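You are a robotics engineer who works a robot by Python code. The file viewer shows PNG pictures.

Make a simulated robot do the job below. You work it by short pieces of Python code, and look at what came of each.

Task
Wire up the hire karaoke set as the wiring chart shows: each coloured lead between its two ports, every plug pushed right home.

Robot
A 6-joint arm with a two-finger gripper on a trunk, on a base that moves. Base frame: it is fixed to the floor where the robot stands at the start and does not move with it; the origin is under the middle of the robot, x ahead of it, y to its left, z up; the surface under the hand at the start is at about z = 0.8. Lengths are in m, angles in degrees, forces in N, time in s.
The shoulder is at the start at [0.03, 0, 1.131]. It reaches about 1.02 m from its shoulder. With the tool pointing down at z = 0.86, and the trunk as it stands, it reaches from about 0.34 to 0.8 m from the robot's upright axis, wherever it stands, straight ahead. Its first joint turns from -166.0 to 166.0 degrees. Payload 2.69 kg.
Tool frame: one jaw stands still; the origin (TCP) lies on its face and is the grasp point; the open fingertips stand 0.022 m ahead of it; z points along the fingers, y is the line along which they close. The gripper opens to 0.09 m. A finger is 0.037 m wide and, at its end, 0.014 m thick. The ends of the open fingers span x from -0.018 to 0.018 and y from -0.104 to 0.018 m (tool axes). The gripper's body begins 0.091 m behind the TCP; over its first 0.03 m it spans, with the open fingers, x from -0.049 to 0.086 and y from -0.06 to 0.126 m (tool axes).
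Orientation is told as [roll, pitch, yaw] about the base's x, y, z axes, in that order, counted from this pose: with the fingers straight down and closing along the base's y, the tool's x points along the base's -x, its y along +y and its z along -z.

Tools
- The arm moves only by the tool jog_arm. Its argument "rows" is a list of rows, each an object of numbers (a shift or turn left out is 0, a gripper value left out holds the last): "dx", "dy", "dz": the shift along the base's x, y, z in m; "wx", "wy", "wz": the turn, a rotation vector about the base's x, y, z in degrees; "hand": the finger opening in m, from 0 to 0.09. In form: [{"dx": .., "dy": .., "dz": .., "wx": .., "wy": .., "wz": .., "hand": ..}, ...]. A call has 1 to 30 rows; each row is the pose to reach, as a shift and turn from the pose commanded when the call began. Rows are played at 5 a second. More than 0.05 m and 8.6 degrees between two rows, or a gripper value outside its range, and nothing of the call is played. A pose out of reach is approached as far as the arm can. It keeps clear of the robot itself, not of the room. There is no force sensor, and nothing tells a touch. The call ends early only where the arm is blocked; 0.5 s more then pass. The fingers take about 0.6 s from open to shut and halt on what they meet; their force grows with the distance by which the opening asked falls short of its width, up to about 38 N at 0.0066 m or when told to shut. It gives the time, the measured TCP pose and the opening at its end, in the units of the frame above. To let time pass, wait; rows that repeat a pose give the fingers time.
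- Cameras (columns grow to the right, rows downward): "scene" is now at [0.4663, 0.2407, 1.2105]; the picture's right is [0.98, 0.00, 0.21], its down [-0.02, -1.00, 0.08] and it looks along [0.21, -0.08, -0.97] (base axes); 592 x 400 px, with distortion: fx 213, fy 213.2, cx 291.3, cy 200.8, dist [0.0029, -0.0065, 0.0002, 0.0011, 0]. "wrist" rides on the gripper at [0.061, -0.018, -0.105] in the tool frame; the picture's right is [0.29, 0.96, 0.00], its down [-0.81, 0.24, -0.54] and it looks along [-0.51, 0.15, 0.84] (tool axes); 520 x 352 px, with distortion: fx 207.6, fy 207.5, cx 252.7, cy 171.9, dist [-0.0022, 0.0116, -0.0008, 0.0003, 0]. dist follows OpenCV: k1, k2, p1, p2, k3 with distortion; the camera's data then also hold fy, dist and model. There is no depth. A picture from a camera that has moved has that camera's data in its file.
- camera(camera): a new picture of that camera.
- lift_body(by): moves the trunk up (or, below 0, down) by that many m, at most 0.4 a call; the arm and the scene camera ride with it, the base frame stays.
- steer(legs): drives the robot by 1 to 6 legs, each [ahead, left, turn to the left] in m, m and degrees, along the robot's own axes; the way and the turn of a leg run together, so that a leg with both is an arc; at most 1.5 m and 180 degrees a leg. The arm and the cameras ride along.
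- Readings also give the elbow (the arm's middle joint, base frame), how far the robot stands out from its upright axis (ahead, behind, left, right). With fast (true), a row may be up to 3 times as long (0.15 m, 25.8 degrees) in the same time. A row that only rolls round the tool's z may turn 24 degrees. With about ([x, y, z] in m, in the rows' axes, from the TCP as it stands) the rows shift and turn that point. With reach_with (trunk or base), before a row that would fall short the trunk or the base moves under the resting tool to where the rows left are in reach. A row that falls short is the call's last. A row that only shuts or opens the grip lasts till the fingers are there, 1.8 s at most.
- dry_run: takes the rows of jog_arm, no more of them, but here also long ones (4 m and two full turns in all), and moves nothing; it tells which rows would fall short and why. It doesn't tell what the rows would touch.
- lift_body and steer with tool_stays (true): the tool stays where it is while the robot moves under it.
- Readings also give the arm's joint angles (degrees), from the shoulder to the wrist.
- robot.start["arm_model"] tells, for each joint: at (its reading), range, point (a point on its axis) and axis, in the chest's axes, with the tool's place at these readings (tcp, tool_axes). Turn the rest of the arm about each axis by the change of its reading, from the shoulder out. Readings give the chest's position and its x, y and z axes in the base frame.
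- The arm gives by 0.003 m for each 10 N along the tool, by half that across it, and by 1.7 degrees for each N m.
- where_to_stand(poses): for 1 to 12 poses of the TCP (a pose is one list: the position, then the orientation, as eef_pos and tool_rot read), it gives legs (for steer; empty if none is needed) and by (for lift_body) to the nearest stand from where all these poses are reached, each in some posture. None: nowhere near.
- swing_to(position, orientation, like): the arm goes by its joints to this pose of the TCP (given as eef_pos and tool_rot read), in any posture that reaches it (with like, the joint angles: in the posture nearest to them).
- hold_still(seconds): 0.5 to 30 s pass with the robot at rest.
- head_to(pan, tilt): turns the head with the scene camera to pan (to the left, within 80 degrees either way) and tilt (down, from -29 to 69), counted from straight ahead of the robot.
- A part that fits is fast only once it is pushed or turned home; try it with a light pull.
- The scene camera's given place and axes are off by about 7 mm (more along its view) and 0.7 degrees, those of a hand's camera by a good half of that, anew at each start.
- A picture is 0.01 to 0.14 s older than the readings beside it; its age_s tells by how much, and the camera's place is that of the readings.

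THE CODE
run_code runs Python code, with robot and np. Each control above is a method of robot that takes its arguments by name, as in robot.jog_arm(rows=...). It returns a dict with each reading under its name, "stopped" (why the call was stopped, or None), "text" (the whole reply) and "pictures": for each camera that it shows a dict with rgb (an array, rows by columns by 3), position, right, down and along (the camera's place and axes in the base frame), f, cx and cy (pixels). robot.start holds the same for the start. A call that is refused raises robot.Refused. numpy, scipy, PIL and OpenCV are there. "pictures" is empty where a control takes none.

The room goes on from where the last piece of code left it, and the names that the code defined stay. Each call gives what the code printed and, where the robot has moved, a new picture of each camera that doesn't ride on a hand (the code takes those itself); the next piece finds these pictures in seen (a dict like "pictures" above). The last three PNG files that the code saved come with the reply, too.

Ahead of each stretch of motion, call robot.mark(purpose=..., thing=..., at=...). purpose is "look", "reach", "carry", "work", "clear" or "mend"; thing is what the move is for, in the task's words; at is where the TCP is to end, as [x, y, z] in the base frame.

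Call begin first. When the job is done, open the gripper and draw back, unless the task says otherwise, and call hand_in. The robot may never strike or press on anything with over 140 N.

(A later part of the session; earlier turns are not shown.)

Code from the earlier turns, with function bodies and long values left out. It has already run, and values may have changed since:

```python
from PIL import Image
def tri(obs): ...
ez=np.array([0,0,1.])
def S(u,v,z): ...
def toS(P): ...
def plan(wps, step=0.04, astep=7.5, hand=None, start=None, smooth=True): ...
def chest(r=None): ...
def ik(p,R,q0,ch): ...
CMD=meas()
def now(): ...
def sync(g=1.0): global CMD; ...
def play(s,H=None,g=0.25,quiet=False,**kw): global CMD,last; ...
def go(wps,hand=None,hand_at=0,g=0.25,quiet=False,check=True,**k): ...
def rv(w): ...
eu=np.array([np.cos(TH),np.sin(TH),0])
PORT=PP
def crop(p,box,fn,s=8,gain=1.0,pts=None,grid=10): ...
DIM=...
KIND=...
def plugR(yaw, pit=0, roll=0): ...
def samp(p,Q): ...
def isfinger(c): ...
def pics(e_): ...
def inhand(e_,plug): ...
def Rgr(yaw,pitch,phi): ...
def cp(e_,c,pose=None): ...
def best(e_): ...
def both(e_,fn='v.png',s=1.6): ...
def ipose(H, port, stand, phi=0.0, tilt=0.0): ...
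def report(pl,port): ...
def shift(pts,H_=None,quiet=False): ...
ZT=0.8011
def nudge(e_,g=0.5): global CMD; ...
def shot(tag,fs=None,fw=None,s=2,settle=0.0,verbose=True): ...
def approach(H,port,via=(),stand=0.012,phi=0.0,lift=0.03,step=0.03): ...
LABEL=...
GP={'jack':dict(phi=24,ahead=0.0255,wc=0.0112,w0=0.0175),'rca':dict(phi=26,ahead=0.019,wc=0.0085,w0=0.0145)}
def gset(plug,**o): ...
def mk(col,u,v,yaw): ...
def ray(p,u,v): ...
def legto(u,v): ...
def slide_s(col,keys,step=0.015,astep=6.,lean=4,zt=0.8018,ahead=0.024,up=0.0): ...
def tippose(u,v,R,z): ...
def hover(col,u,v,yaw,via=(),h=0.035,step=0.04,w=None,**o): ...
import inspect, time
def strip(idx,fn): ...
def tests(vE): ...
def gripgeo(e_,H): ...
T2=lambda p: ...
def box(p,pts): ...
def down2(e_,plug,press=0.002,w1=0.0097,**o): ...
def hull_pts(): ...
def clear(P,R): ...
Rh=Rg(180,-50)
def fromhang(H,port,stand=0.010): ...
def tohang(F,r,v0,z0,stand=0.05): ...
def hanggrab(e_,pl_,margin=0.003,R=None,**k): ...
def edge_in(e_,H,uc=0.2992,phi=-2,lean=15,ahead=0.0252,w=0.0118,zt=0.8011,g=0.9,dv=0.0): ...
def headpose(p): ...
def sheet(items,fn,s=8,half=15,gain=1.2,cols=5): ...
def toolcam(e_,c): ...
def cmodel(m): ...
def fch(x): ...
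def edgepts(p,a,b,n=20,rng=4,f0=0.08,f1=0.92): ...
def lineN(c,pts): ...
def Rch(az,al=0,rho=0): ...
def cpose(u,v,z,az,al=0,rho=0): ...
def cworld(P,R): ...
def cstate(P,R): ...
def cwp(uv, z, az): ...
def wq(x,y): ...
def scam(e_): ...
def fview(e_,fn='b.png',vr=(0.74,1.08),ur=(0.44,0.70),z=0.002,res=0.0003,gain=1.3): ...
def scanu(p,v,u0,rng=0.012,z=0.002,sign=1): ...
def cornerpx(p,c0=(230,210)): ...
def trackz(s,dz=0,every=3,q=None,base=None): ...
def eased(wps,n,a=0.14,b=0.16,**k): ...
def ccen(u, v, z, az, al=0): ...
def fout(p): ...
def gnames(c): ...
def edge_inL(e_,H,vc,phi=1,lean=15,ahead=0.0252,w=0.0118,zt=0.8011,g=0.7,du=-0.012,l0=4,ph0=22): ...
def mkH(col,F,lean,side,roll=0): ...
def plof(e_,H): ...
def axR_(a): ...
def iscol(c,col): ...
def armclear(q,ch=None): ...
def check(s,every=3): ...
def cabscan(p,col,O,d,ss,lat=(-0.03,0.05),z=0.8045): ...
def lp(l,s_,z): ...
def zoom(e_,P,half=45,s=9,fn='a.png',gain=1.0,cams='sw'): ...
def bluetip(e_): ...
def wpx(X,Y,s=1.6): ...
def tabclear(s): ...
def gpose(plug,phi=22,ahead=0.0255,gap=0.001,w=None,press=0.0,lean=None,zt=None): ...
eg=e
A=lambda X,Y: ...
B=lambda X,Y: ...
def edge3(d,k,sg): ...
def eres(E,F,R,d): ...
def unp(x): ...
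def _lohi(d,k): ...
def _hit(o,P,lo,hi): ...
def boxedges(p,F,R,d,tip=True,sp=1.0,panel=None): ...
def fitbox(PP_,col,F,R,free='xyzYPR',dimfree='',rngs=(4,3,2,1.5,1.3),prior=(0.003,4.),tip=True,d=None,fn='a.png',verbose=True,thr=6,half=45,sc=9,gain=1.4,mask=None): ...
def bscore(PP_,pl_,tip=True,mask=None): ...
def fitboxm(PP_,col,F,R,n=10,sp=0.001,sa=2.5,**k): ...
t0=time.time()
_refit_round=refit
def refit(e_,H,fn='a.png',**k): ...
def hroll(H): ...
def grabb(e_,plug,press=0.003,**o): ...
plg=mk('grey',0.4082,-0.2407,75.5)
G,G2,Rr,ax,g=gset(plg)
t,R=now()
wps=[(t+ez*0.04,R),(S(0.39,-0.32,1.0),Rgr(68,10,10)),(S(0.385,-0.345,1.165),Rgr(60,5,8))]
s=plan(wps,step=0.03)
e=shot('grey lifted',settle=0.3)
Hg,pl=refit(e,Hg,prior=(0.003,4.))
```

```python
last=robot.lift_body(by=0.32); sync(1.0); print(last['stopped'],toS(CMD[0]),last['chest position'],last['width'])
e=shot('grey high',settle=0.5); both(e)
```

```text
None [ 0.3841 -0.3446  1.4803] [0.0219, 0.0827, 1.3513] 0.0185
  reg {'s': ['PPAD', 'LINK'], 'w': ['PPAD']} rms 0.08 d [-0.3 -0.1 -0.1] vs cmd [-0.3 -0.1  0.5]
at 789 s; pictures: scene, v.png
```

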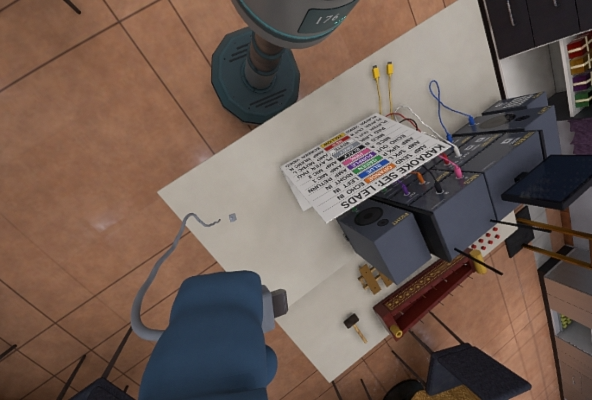

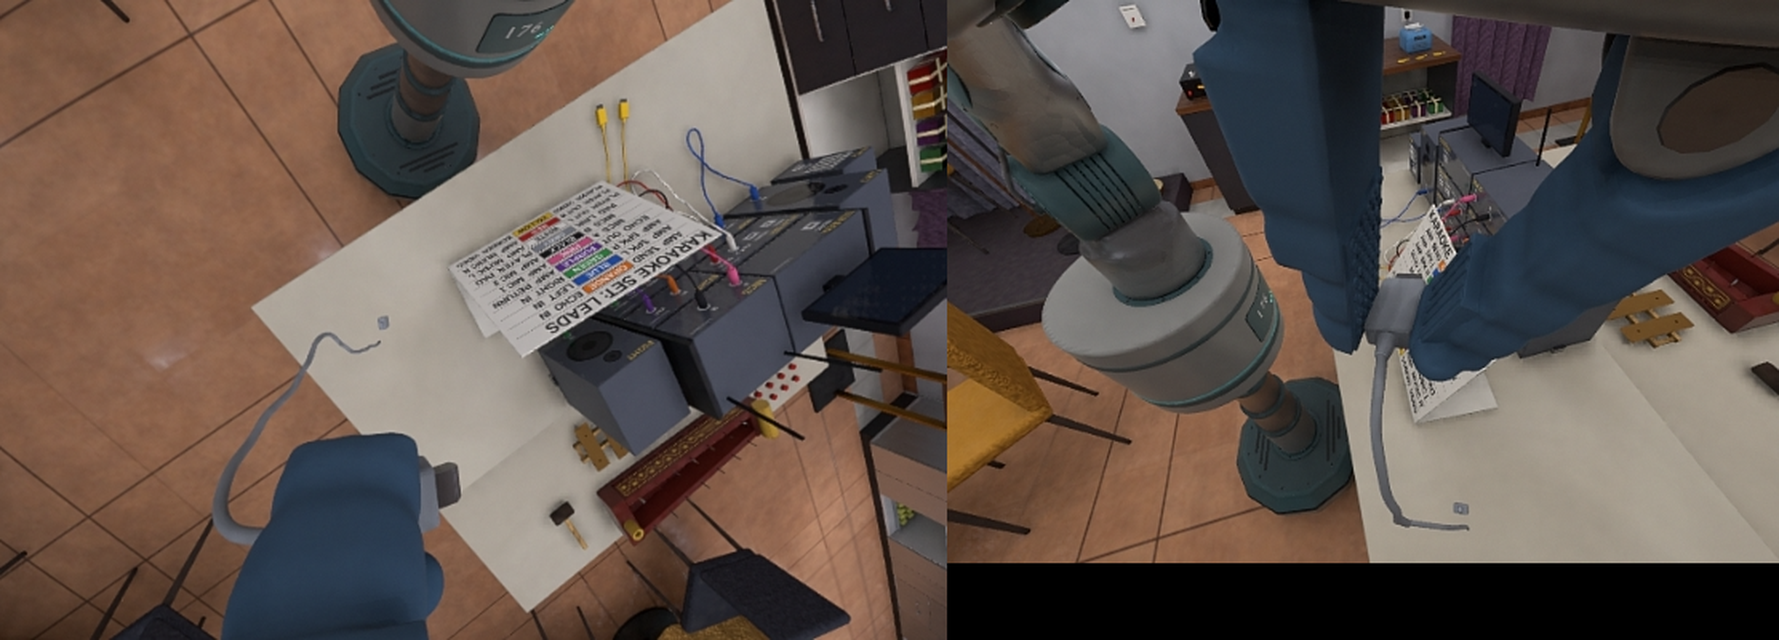

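```python
ps,pw=pics(e); X,r_=tri([(ps,232,217),(pw,*wpx(1461,509))]); print(toS(X),r_)
e=shot('grey high b',settle=2.0); both(e)
for vb in (0.30,0.36,0.42):
  for zc in (0.98,1.03):
    ch=chest(); ch=(S(0.03,vb,zc)+ (ch[0]-np.r_[last['robot x, y, heading'][:2],ch[0][2]])*np.array([1,1,0]),ch[1])
    out=[]
    P,R=ipose(Hg,'LINK',-0.009); q,er=ik(P,R,np.array([-40,55,0,60,-10,50,35.]),ch); out.append((q.round(0).tolist(),round(er,3)))
    H_=mkH('grey',(-25,-9.7,18.5),40,0); P,R=ipose(H_,'PPAD',-0.009); q,er=ik(P,R,np.array([-10,45,0,70,-10,20,15.]),ch); out.append((q.round(0).tolist(),round(er,3)))
    P=S(0.25,0.72,0.727); q,er=ik(P,Rh,np.array([-97,51,0,126,-89,50,-3.]),ch); out.append((q.round(0).tolist(),round(er,3)))
    print(vb,zc,*out)
```

```text
[ 0.4466 -0.3835  1.0583] [0.0026, 0.0026]
  reg {'s': ['PPAD', 'LINK'], 'w': []} rms 0.06 d [-0.3 -0.  -0.1] vs cmd [-0.3 -0.1  0.7]
0.3 0.98 ([-43.0, 57.0, 0.0, 54.0, 2.0, 48.0, 35.0], np.float64(0.0)) ([-28.0, 26.0, 0.0, 101.0, -41.0, 19.0, 55.0], np.float64(0.0)) ([-97.0, 45.0, 0.0, 123.0, -82.0, 51.0, -15.0], np.float64(0.0))
0.3 1.03 ([-43.0, 60.0, 0.0, 56.0, 2.0, 44.0, 35.0], np.float64(0.0)) ([-28.0, 29.0, 0.0, 104.0, -57.0, 15.0, 71.0], np.float64(0.0)) ([-97.0, 53.0, 0.0, 121.0, -86.0, 50.0, -9.0], np.float64(0.0))
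0.36 0.98 ([-39.0, 51.0, 0.0, 65.0, 4.0, 43.0, 29.0], np.float64(0.0)) ([-22.0, 23.0, 0.0, 105.0, -35.0, 15.0, 45.0], np.float64(0.0)) ([-97.0, 43.0, 0.0, 133.0, -88.0, 50.0, -5.0], np.float64(0.0))
0.36 1.03 ([-39.0, 54.0, 0.0, 67.0, 5.0, 38.0, 29.0], np.float64(0.0)) ([-22.0, 28.0, 0.0, 107.0, -56.0, 11.0, 66.0], np.float64(0.0)) ([-97.0, 51.0, 0.0, 131.0, -93.0, 50.0, 2.0], np.float64(0.0))
0.42 0.98 ([-35.0, 47.0, 0.0, 74.0, 7.0, 39.0, 23.0], np.float64(0.0)) ([-15.0, 22.0, 0.0, 107.0, -22.0, 12.0, 27.0], np.float64(0.0)) ([-96.0, 42.0, 0.0, 143.0, -96.0, 50.0, 6.0], np.float64(0.0))
0.42 1.03 ([-35.0, 50.0, 0.0, 76.0, 8.0, 34.0, 22.0], np.float64(0.0)) ([-15.0, 26.0, 0.0, 109.0, -45.0, 6.0, 50.0], np.float64(0.0)) ([-96.0, 51.0, 0.0, 140.0, -101.0, 51.0, 14.0], np.float64(0.0))
at 793 s; pictures: v.png
```

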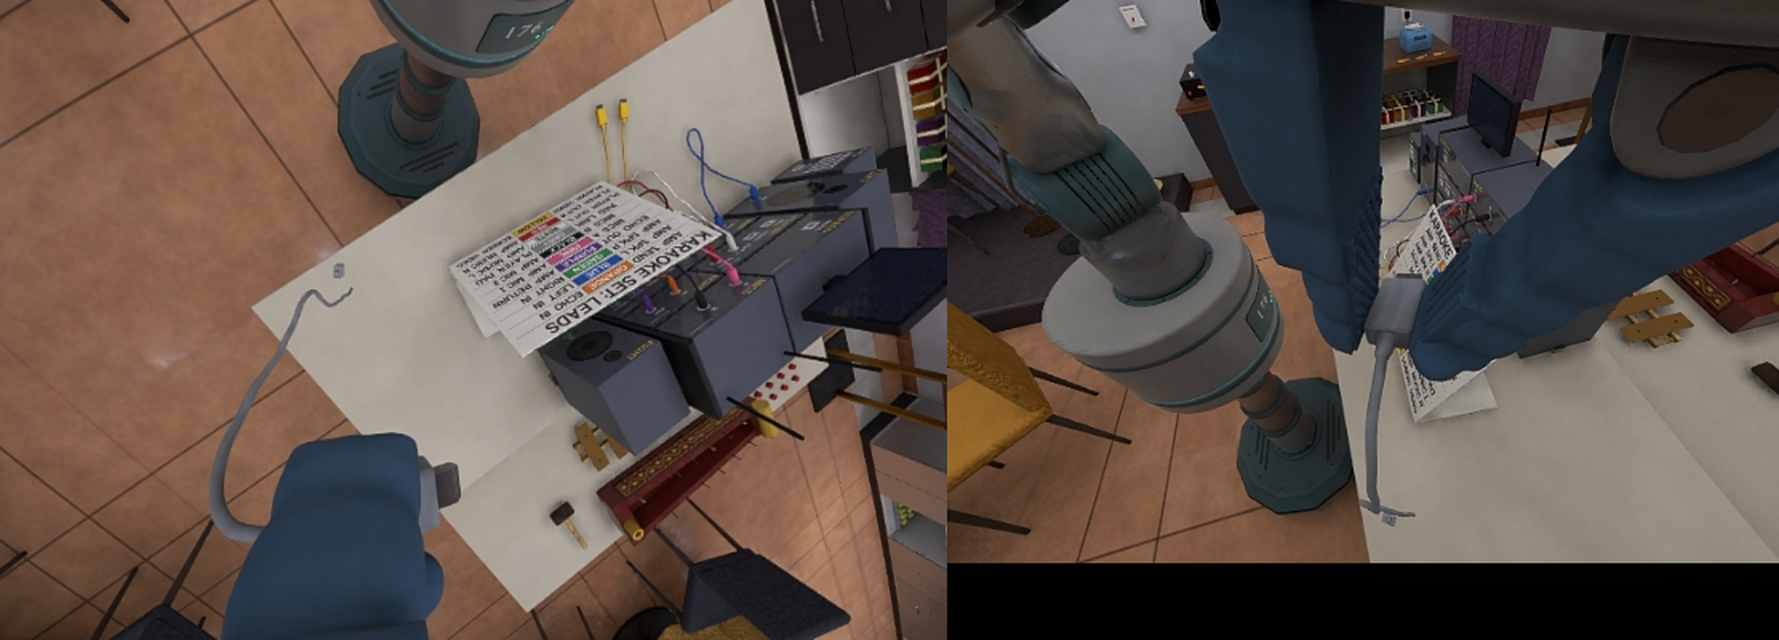

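```python
wps=[(S(0.405,-0.15,1.49),Rgr(36,4,8)),(S(0.42,0.10,1.495),Rgr(15,4,8)),(S(0.40,0.35,1.495),Rgr(5,5,8)),(S(0.32,0.49,1.49),Rgr(0,7,10)),(S(0.27,0.53,1.48),Rgr(0,10,10))]
s=eased(wps,30,a=0.2,b=0.25); check(s)
robot.mark(purpose='carry',thing='grey lead to PAD LINK',at=ipose(Hg,'LINK',0.011)[0].tolist())
play(s,g=0)
last=robot.steer(legs=legto(0.05,0.28)); sync(1.0); print(last['stopped'],toS(CMD[0]),last['robot x, y, heading'],last['width'])
e=shot('grey over edge',settle=0.5); both(e)
```

```text
30 rows; hand ('chart', np.float64(0.498)) arm axis ('chartlow', np.float64(0.571)) q min [ -76.   -9.    0.   74.   -6.   65. -111.] max [ 44.  22.   0. 109.   9.  93.  71.] max step 10.0
t 800.3 uvz [0.2696 0.5305 1.4813] err mm [-0.4  0.5  1.3] aerr 0.40 w 0.0185 q [-75.7, 3.9, 0.0, 98.2, -5.7, 65.0, 70.5] zc 1.3508
None [0.2875 0.722  1.4814] [0.019, 0.2777, -1.5] 0.0185
  reg {'s': ['PVID', 'PPAD', 'SVID'], 'w': ['PVID']} rms 0.09 d [ 0.2 -0.1 -0.1] vs cmd [ 0.1  0.5 -0.6]
at 803 s; pictures: scene, v.png
```

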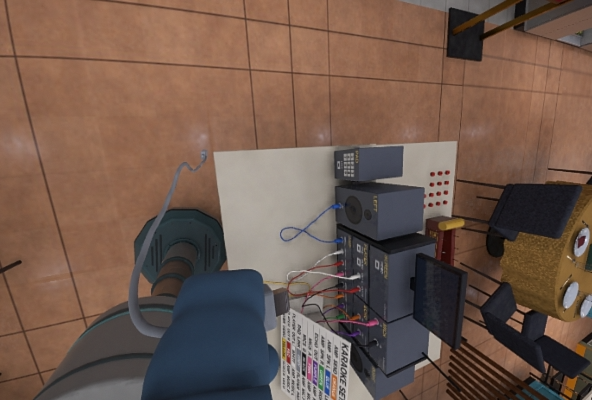

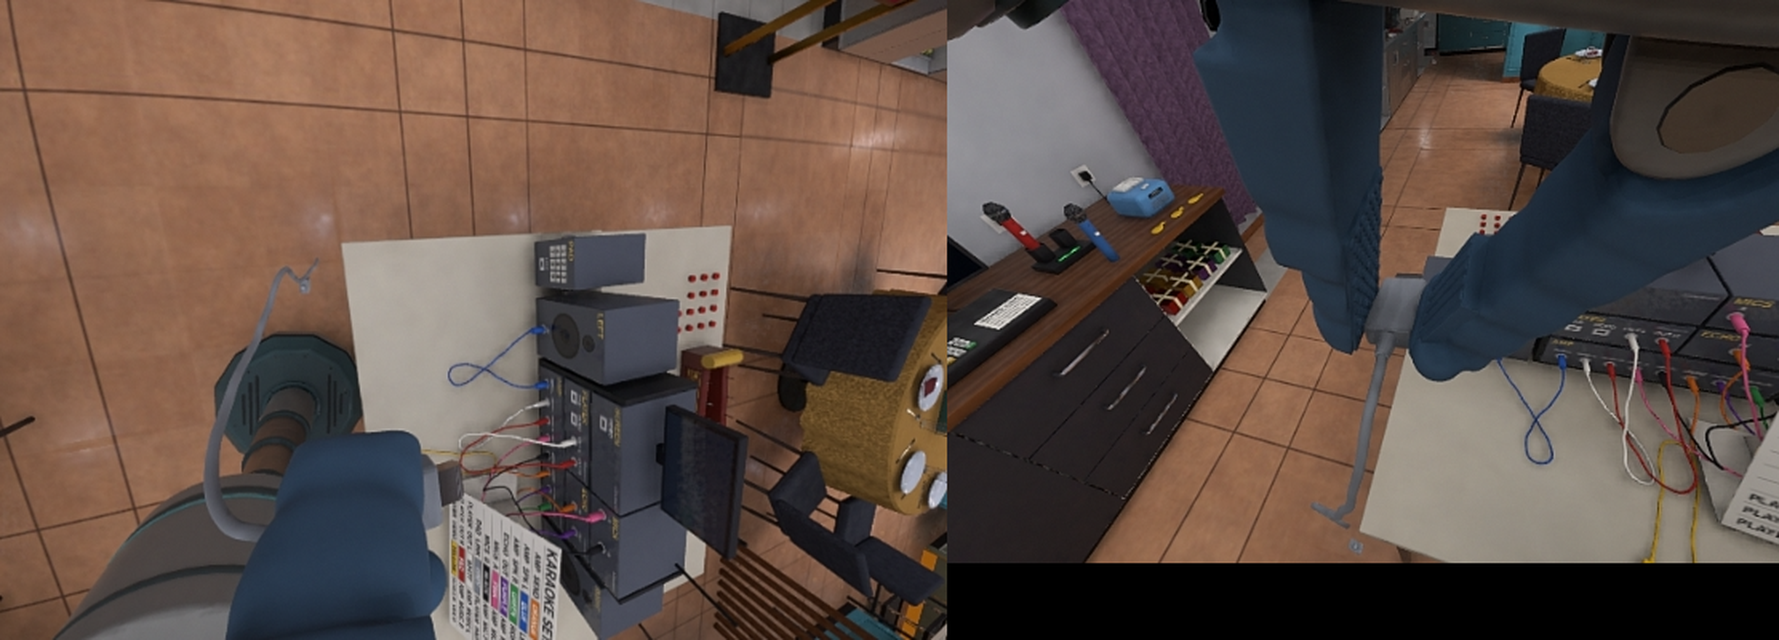

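```python
ims=[]
for k in range(8):
    e_=shot('swing',verbose=False); ims.append(crop(cp(e_,'s'),(150,130,250,210),None,4,1.2))
I=Image.new('RGB',(1600,640))
for i,m in enumerate(ims): I.paste(m,((i%4)*400,(i//4)*320))
I.save('a.png')
p=cp(e_,'s')
for px in [(195,165),(200,160),(205,170)]:
    o,d=ray(p,*px); print(px,toS(o+d*(0.86-o[2])/d[2]).round(3))
```

```text
(195, 165) [0.241 0.789 0.86 ]
(200, 160) [0.256 0.803 0.86 ]
(205, 170) [0.266 0.773 0.86 ]
at 812 s; pictures: a.png
```

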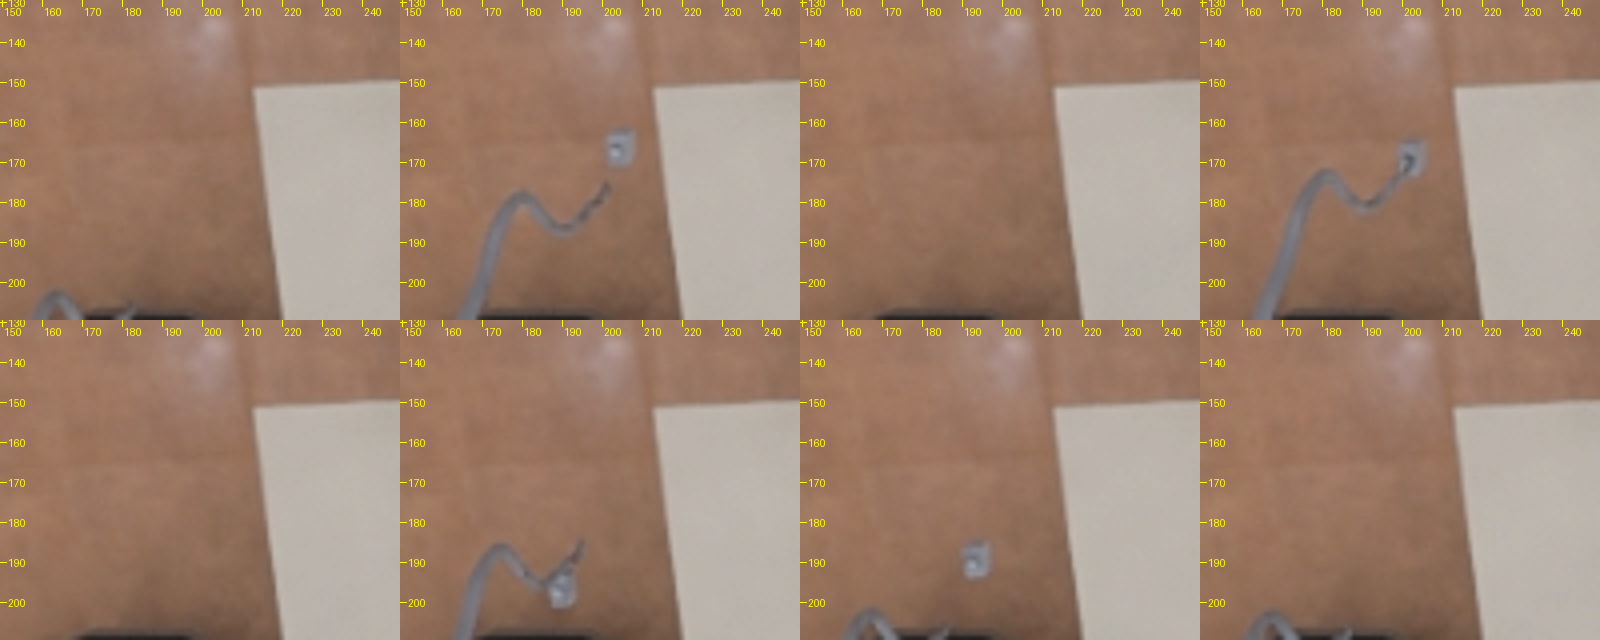

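```python
last=robot.lift_body(by=-0.36); sync(1.0); print(last['stopped'],toS(CMD[0]),last['chest position'],last['joint angles'])
e=shot('grey low'); Hg2,pl=refit(e,Hg,prior=(0.003,4.))
P,R=ipose(Hg,'LINK',0.011); print(toS(P))
via=[(S(0.42,0.73,1.04),Rgr(0,15,13)),(S(0.60,0.755,0.905),R)]
s=plan(via+[(P-eu*0.025+S(0,0,0.004),R),(P,R)],step=0.03); check(s)
Pin,_=ipose(Hg,'LINK',-0.009); print(clear(Pin,R))
```

```text
None [0.2872 0.7221 1.1221] [0.0168, 0.2797, 0.9899] [-76.0, 3.9, 0.0, 98.0, -6.2, 65.1, 70.9]
  reg {'s': ['PVID', 'PPAD', 'SVID', 'LINK'], 'w': ['LINK']} rms 0.07 d [ 0.5  0.2 -0.6] vs cmd [ 0.4  0.3 -0.8]
  scores [139, 139, 138, 138, 137, 135, 61, 60]
grey F [0.3124 0.7145 1.1016] ypr [-0.5 -6.6 -4.4] {} n [96, 54] med 0.17 sd [0.1 0.1 0.2 0.5 0.4 0.6]
  in tool F [-21.3 -11.2  22. ] lean 16.4 side -1.6 roll -14.3
[0.6976 0.7632 0.8531]
19 rows; hand ('pad', np.float64(0.019)) arm axis ('spkL', np.float64(0.124)) q min [-74.   5.   0.  61.  -7.  39.  39.] max [-46.  54.   0. 100.   1.  63.  69.] max step 5.0
('pad', np.float64(-0.001), 'minz 0.900')
at 821 s; pictures: scene, a.png
```

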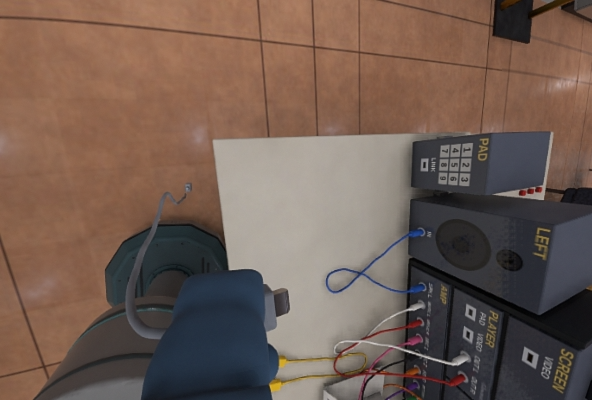

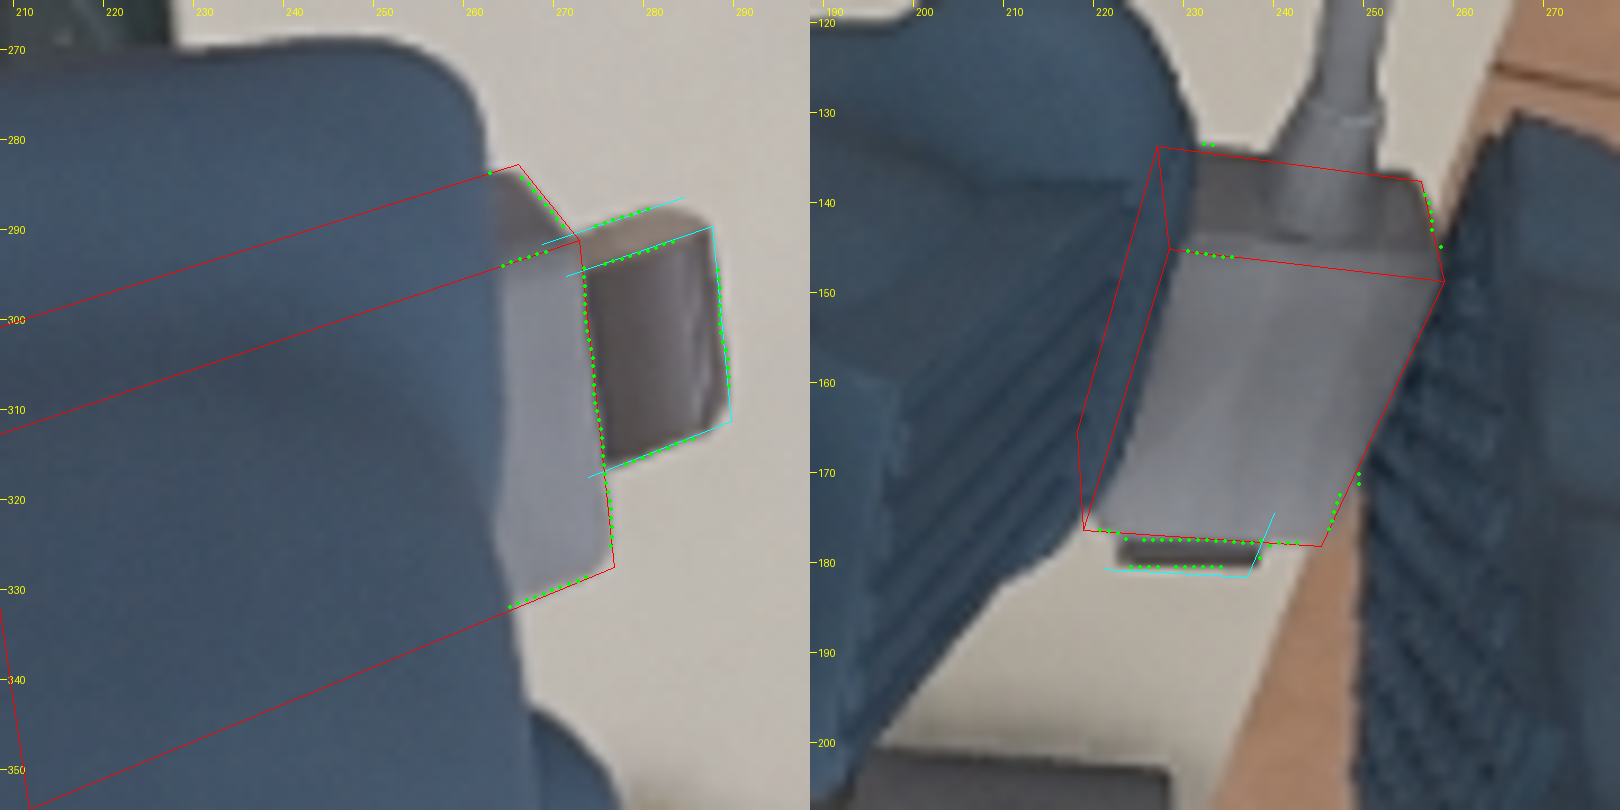

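```python
Hg=dict(Hg2,R=Hg2['R']@rv(np.radians([-1.2,0,0]))); print(hroll(Hg))
e,Hg2,pl=approach(Hg,'LINK',via=[(S(0.42,0.73,1.04),Rgr(0,15,13)),(S(0.60,0.755,0.905),None)],stand=0.010,lift=0)
zoom(e,PORT['LINK']-eu*0.012,half=42,s=10,fn='b.png',gain=1.6)
```

```text
-15.47867919019468
t 826.0 uvz [0.6963 0.7639 0.8518] err mm [-1.9  1.1 -1.7] aerr 0.19 w 0.0179 q [-46.0, 52.0, 0.0, 65.0, 3.1, 40.4, 36.8] zc 0.9909
  reg {'s': ['LINK'], 'w': []} rms 0.00 d [-0.2 -0.2  0. ] vs cmd [-1.6  1.  -1.8]
  scores [119, 118, 113, 111, 110, 109, 61, 49]
grey F [0.7235 0.758  0.8345] ypr [0.3 3.7 1.3] {} n [87, 51] med 0.16 sd [0.1 0.1 0.1 0.4 0.6 0.7]
  in tool F [-21.4 -10.8  21.8] lean 12.8 side -0.2 roll -14.2
  tip-port [-11.7   1.3  -1. ]  face-port [-20.7   1.2  -1.6] ypr [0.3 3.7 1.3]
at 827 s; pictures: scene, v.png, a.png, b.png
```

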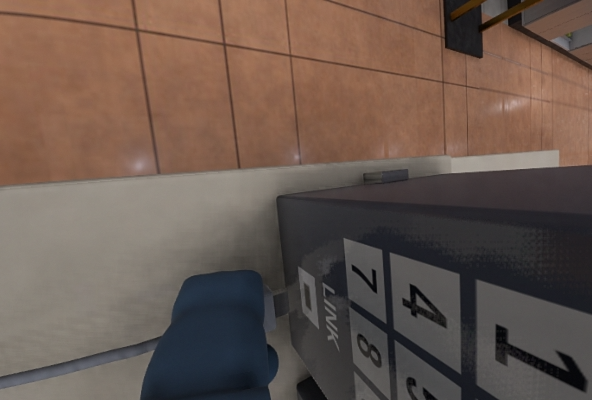

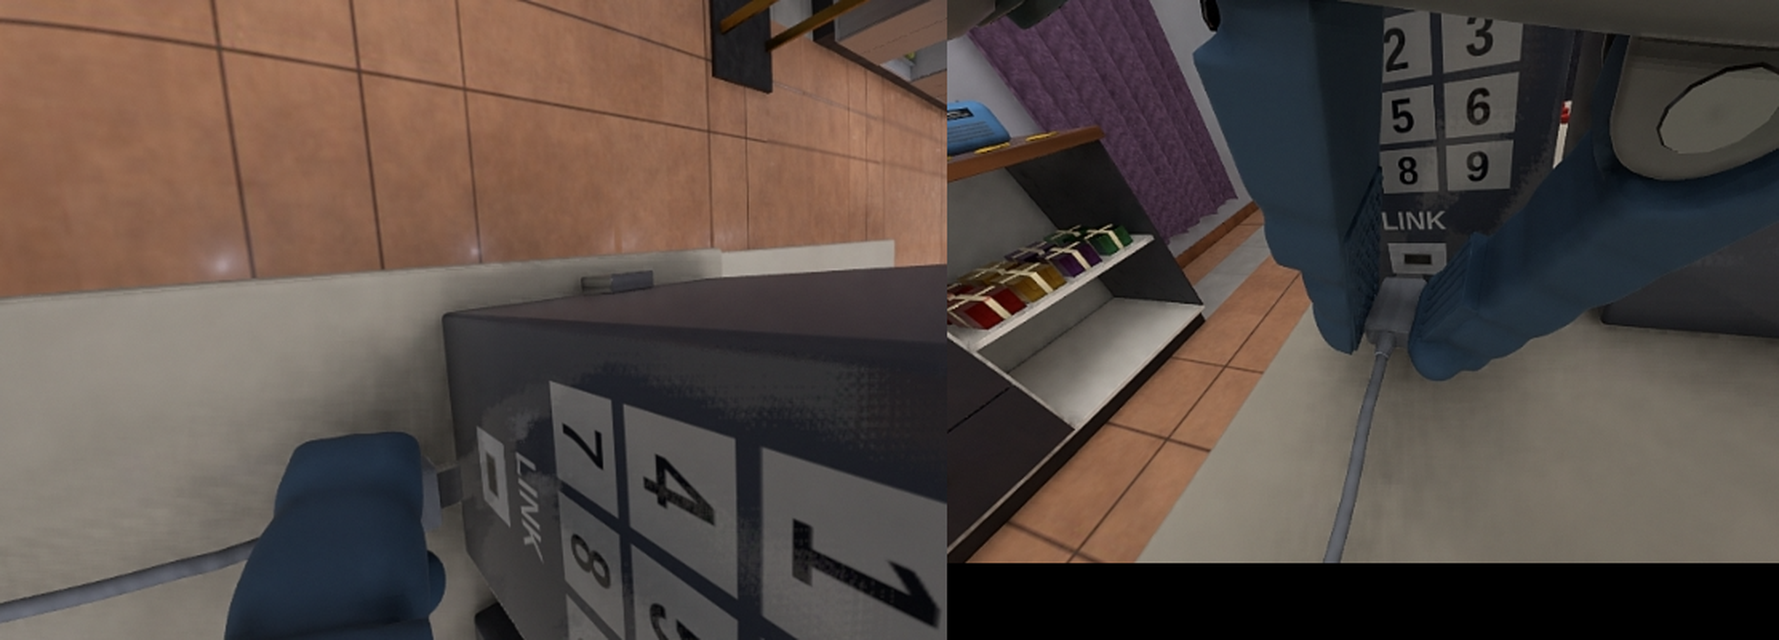

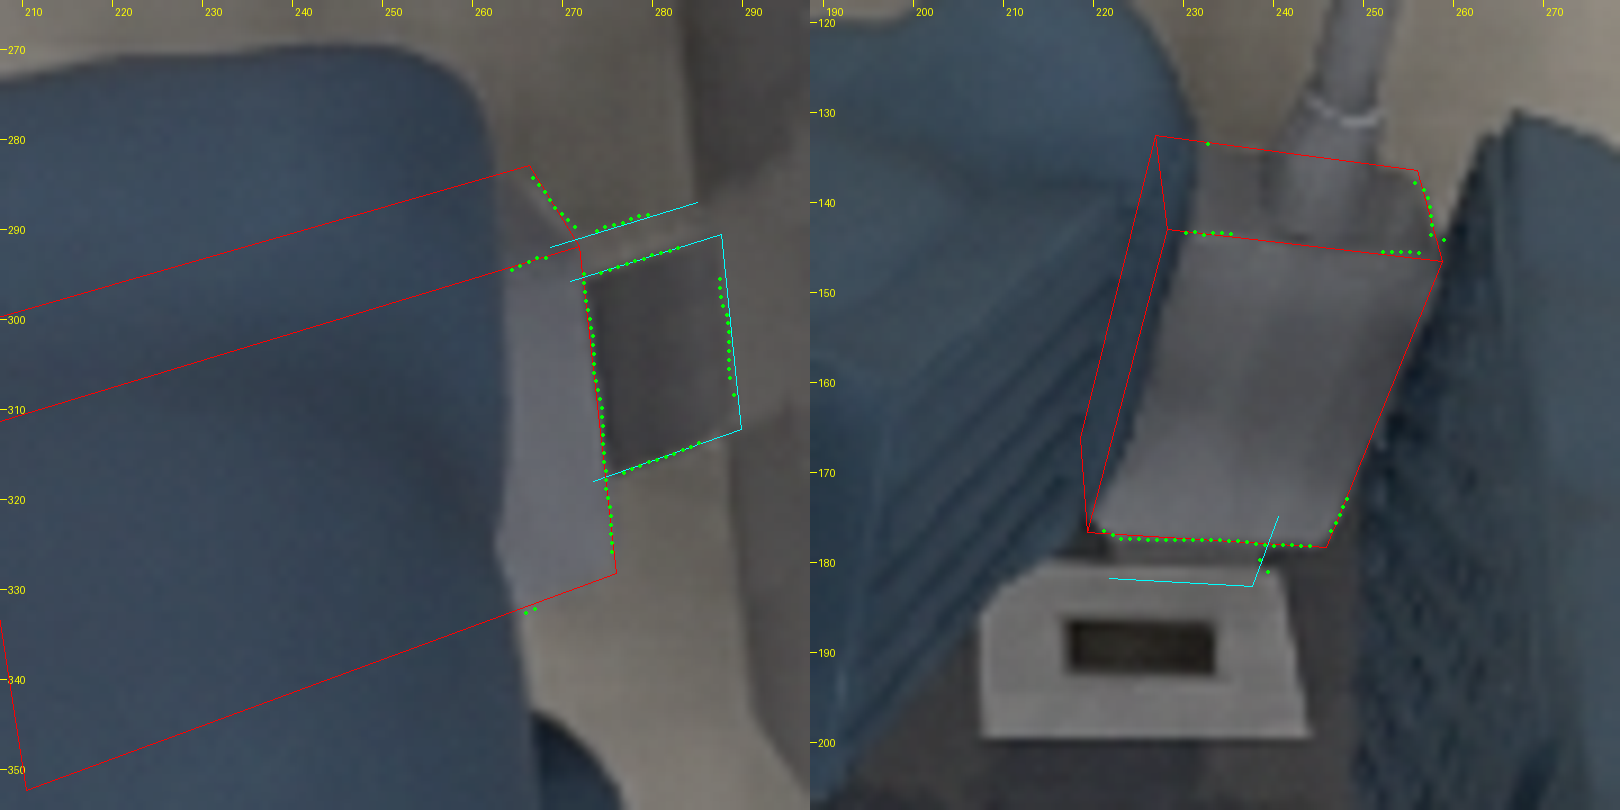

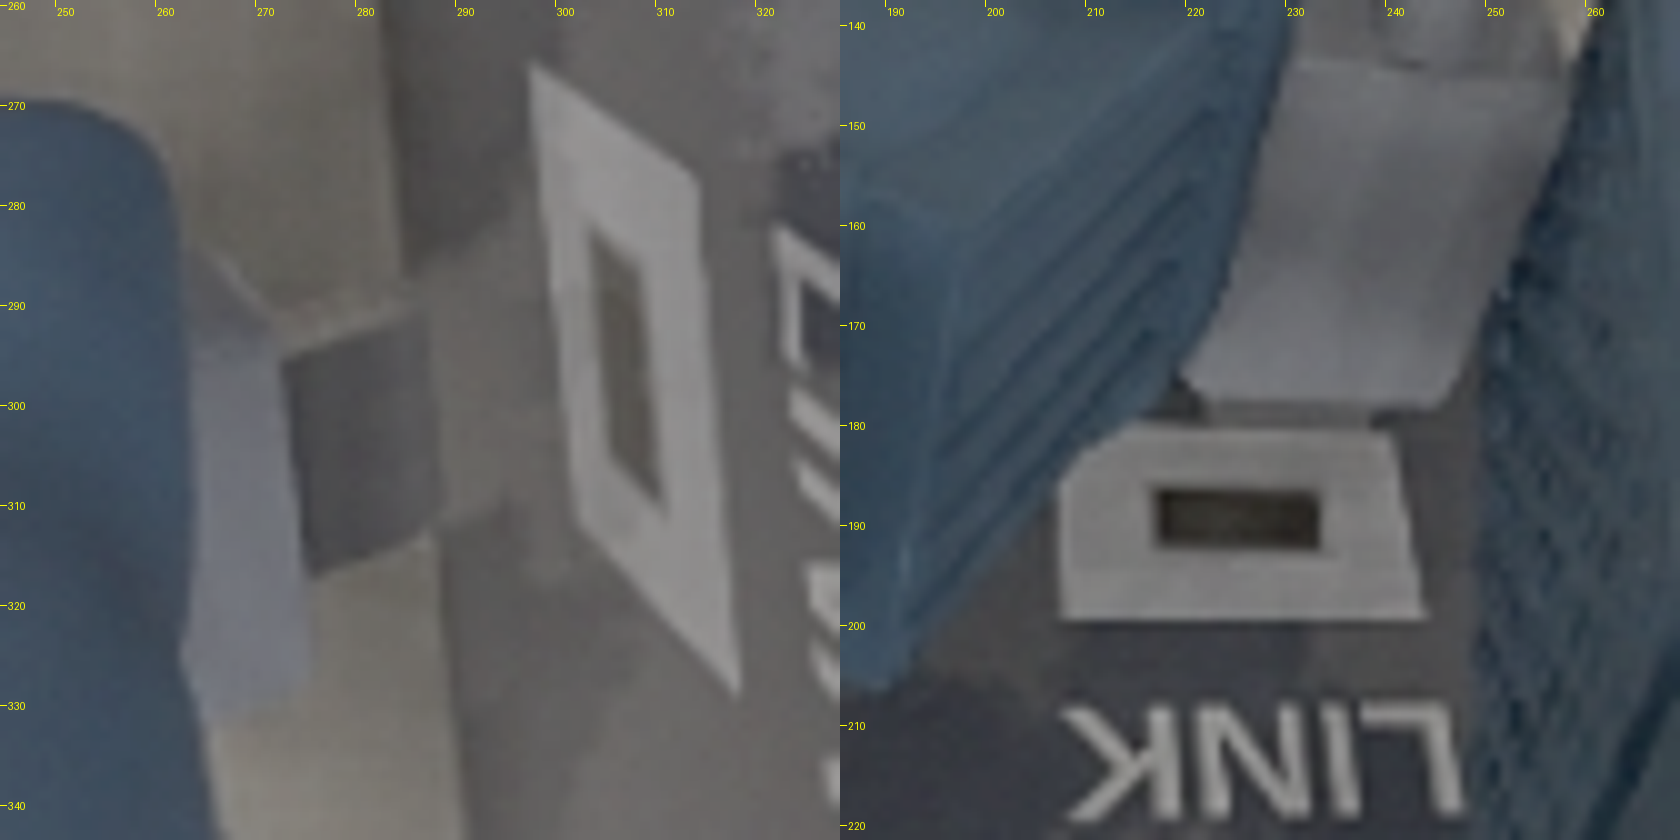

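```python
ps,pw=pics(e)
cs=[((303.3,281.3),(233.6,186.6)),((308.3,285.8),(233.7,192.6)),((310.8,311.5),(216.7,192.2)),((305.3,305.7),(216.7,186.3))]
X=[]
for a,b in cs:
    x,r_=tri([(ps,*a),(pw,*b)]); X.append(x); print(((toS(x)-toS(PORT['LINK']))*1e3).round(2),r_)
hole=np.mean(X,0); print('hole',((toS(hole)-toS(PORT['LINK']))*1e3).round(2))
t,R=best(e)
for l,ro in ((14.5,-14.5),(13,-14.5),(16,-14.5)):
    H_=mkH('grey',(-21.3,-10.9,21.9),l,-0.7); H_['R']=np.stack([H_['R'][:,0],H_['R'][:,1],H_['R'][:,2]],1)@rv(np.radians([ro,0,0]))
    q=fitbox(pics(e),'grey',t+R@H_['F'],R@H_['R'],free='xyzY',rngs=(1.5,1.3,1.3),fn='a.png' if l==14.5 else None); print(l,hroll(H_),((toS(q['tip'])-toS(hole))*1e3).round(1),bscore(pics(e),q).round())
```

```text
[-0.38  7.28 -2.9 ] [0.0001, 0.0001]
[-0.24  6.86  2.63] [0.0001, 0.0001]
[-0.81 -7.05  3.27] [0.0002, 0.0002]
[-0.94 -6.66 -2.27] [0.0001, 0.0001]
hole [-0.59  0.11  0.18]
grey F [0.7234 0.7579 0.8345] ypr [0.1 1.9 1. ] {} n [91, 42] med 0.12 sd [0.1 0.1 0.1 0.4]
14.5 -14.499999999999998 [-11.2   1.   -1.5] 114.0
grey F [0.7235 0.7579 0.8345] ypr [0.2 3.3 1. ] {} n [91, 49] med 0.18 sd [0.1 0.1 0.1 0.4]
13 -14.499999999999998 [-11.1   1.1  -1.2] 118.0
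grey F [0.7233 0.7578 0.8344] ypr [-0.1  0.4  1. ] {} n [89, 47] med 0.13 sd [0.1 0.1 0.1 0.4]
16 -14.499999999999998 [-11.2   1.   -1.8] 110.0
at 827 s; pictures: a.png
```

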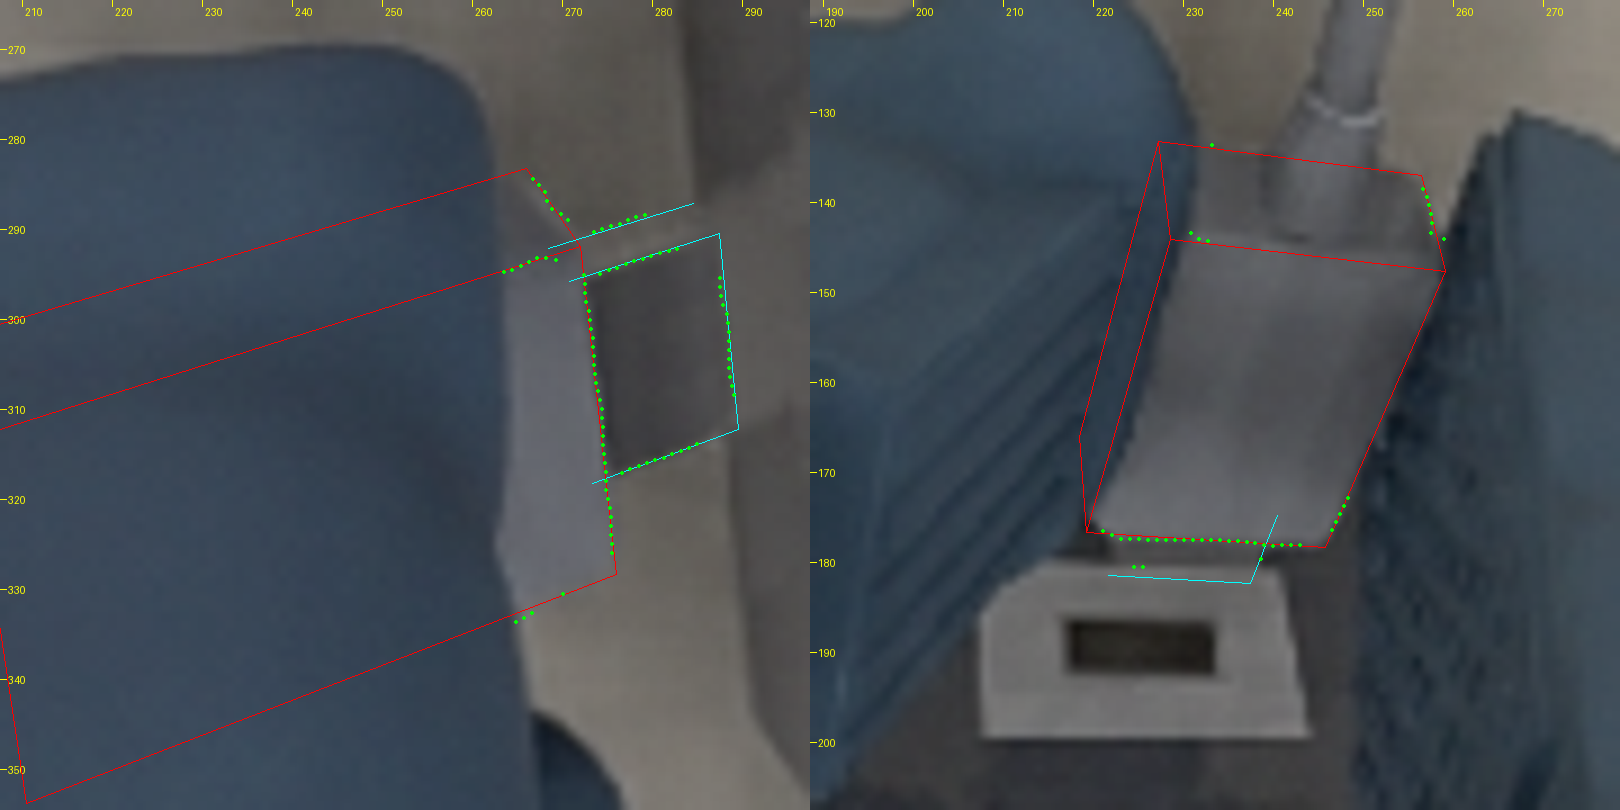

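```python
def mkHb(col,F,lean,side,roll):
    H_=mkH(col,F,lean,side); H_['R']=H_['R']@rv(np.radians([roll,0,0])); return H_
def step_in(e_,pl_,port,to,dw=None,lat=1.0,n=None,tag=None):
    # move so that the tip ends `to` mm inside the panel, centred; dw = extra turn (deg, set axes) about the tip
    tb,Rb=best(e_); t,R=now(); d=(toS(pl_['tip'])-toS(PORT[port]))*1000; tot=to-d[0]; n=n or max(2,int(np.ceil(abs(tot)/3)))
    robot.mark(purpose='work',thing=pl_['col']+' plug into '+LABEL[port],at=(tb-eu*(d[0]/1000-pl_['d']['T'])).tolist())
    w=np.radians(S(*dw)) if dw is not None else np.zeros(3); tipv=pl_['tip']-tb; s=[]
    for i in range(n):
        x=tot*(i+1)/n; f=min(1,(i+1)/max(1,n-1)); Q=rv(w*f); s.append((t+tipv-Q@tipv+S(x,-d[1]*f*lat,-d[2]*f*lat)*0.001,Q@R))
    play(s,g=0); return shot(tag or pl_['col']+' at '+port)
def lookb(e_,H,port,free='xyzY',tip=True,**k):
    t,R=best(e_); q=fitbox(pics(e_),H['col'],t+R@H['F'],R@H['R'],free=free,rngs=(2,1.5,1.3),prior=(0.0015,2.),tip=tip,gain=1.7,**k); Hn=inhand(e_,q); a=Hn['R'][:,0]
    print('  in tool F',(Hn['F']*1000).round(1),'lean %.1f side %.1f roll %.1f'%(np.degrees(np.arctan2(a[2],-a[0])),np.degrees(np.arcsin(a[1])),hroll(Hn))); report(q,port); return Hn,q
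Hg=mkHb('grey',(-21.3,-10.9,21.9),14.5,-0.5,-14.5); Hg,pl=lookb(e,Hg,'LINK',fn=None)
e=step_in(e,pl,'LINK',-2.8,dw=(-1.3,1.0,0))
Hg,pl=lookb(e,Hg,'LINK'); zoom(e,PORT['LINK']-eu*0.006,half=36,s=12,fn='b.png',gain=1.7)
```

```text
grey F [0.7234 0.7579 0.8345] ypr [0.  1.9 1. ] {} n [92, 43] med 0.12 sd [0.1 0.1 0.1 0.4]
  in tool F [-21.3 -10.9  21.8] lean 14.4 side -0.9 roll -14.5
  tip-port [-11.8   1.2  -1.3]  face-port [-20.9   1.1  -1.6] ypr [0.  1.9 1. ]
t 827.7 uvz [0.7075 0.7618 0.8527] err mm [ 0.  -0.2 -2.5] aerr 0.26 w 0.0179 q [-45.6, 54.0, 0.0, 60.4, 2.6, 44.2, 36.7] zc 0.9909
  reg {'s': [], 'w': []} rms 0.00 d [0. 0. 0.] vs cmd [-0.2  1.7 -2.1]
grey F [0.7339 0.7575 0.8357] ypr [0.1 1.2 0. ] {} n [85, 40] med 0.14 sd [0.1 0.1 0.1 0.4]
  in tool F [-21.4 -10.9  21.8] lean 14.4 side -0.8 roll -14.5
  tip-port [-1.3  0.8 -0.2]  face-port [-10.4   0.8  -0.3] ypr [0.1 1.2 0. ]
at 828 s; pictures: scene, a.png, b.png
```

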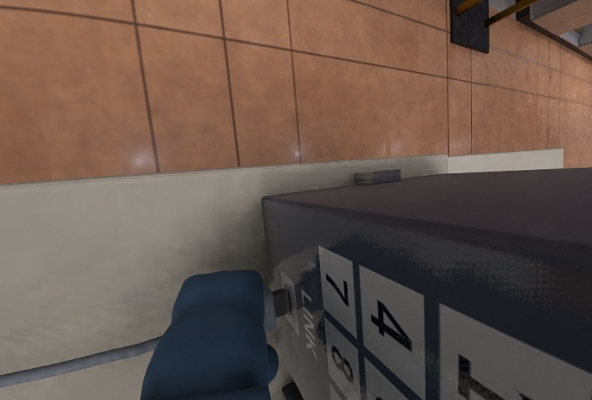

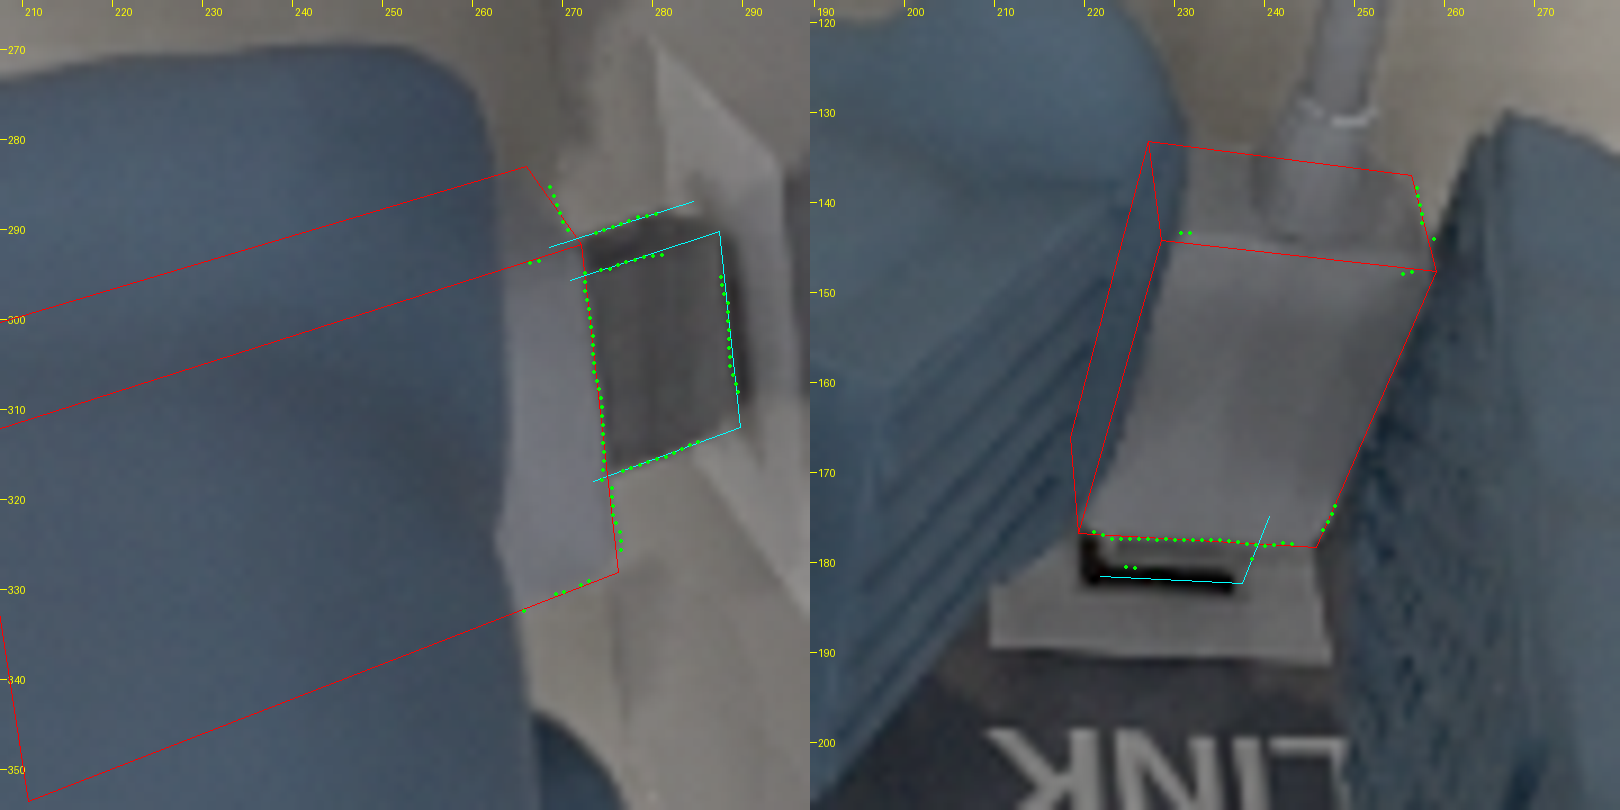

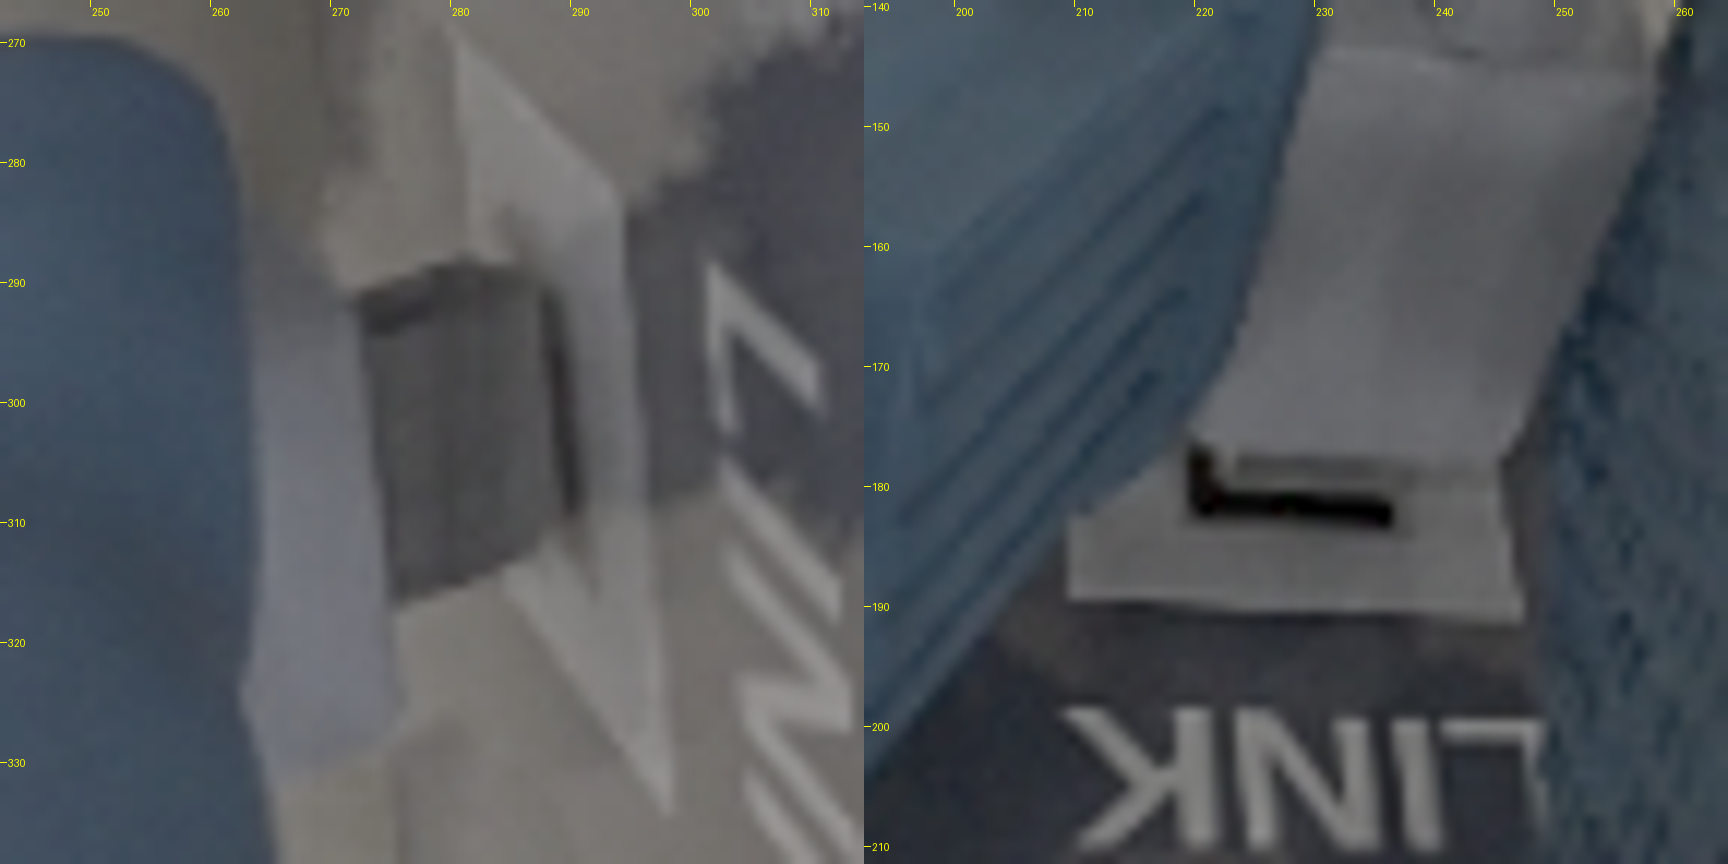

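```python
shift([(0.4,-0.8,0.2),(3,-0.8,0.2),(6,-0.8,0.2)])
e=shot('grey in LINK'); Hg,pl=lookb(e,Hg,'LINK'); zoom(e,PORT['LINK']-eu*0.006,half=36,s=12,fn='b.png',gain=1.7)
```

```text
t 828.8 uvz [0.7108 0.7632 0.8546] err mm [-2.6  2.  -0.8] aerr 0.39 w 0.0179 q [-45.3, 54.8, 0.0, 58.8, 3.0, 45.3, 36.3] zc 0.9908
  reg {'s': [], 'w': []} rms 0.00 d [0. 0. 0.] vs cmd [-2.3  2.1 -1.1]
grey F [0.7377 0.7572 0.837 ] ypr [ 0.2  0.9 -0. ] {} n [61, 43] med 0.16 sd [0.1 0.1 0.2 0.4]
  in tool F [-21.4 -10.8  21.7] lean 14.4 side -0.7 roll -14.5
  tip-port [2.5 0.5 1.1]  face-port [-6.6  0.5  0.9] ypr [ 0.2  0.9 -0. ]
at 829 s; pictures: scene, a.png, b.png
```

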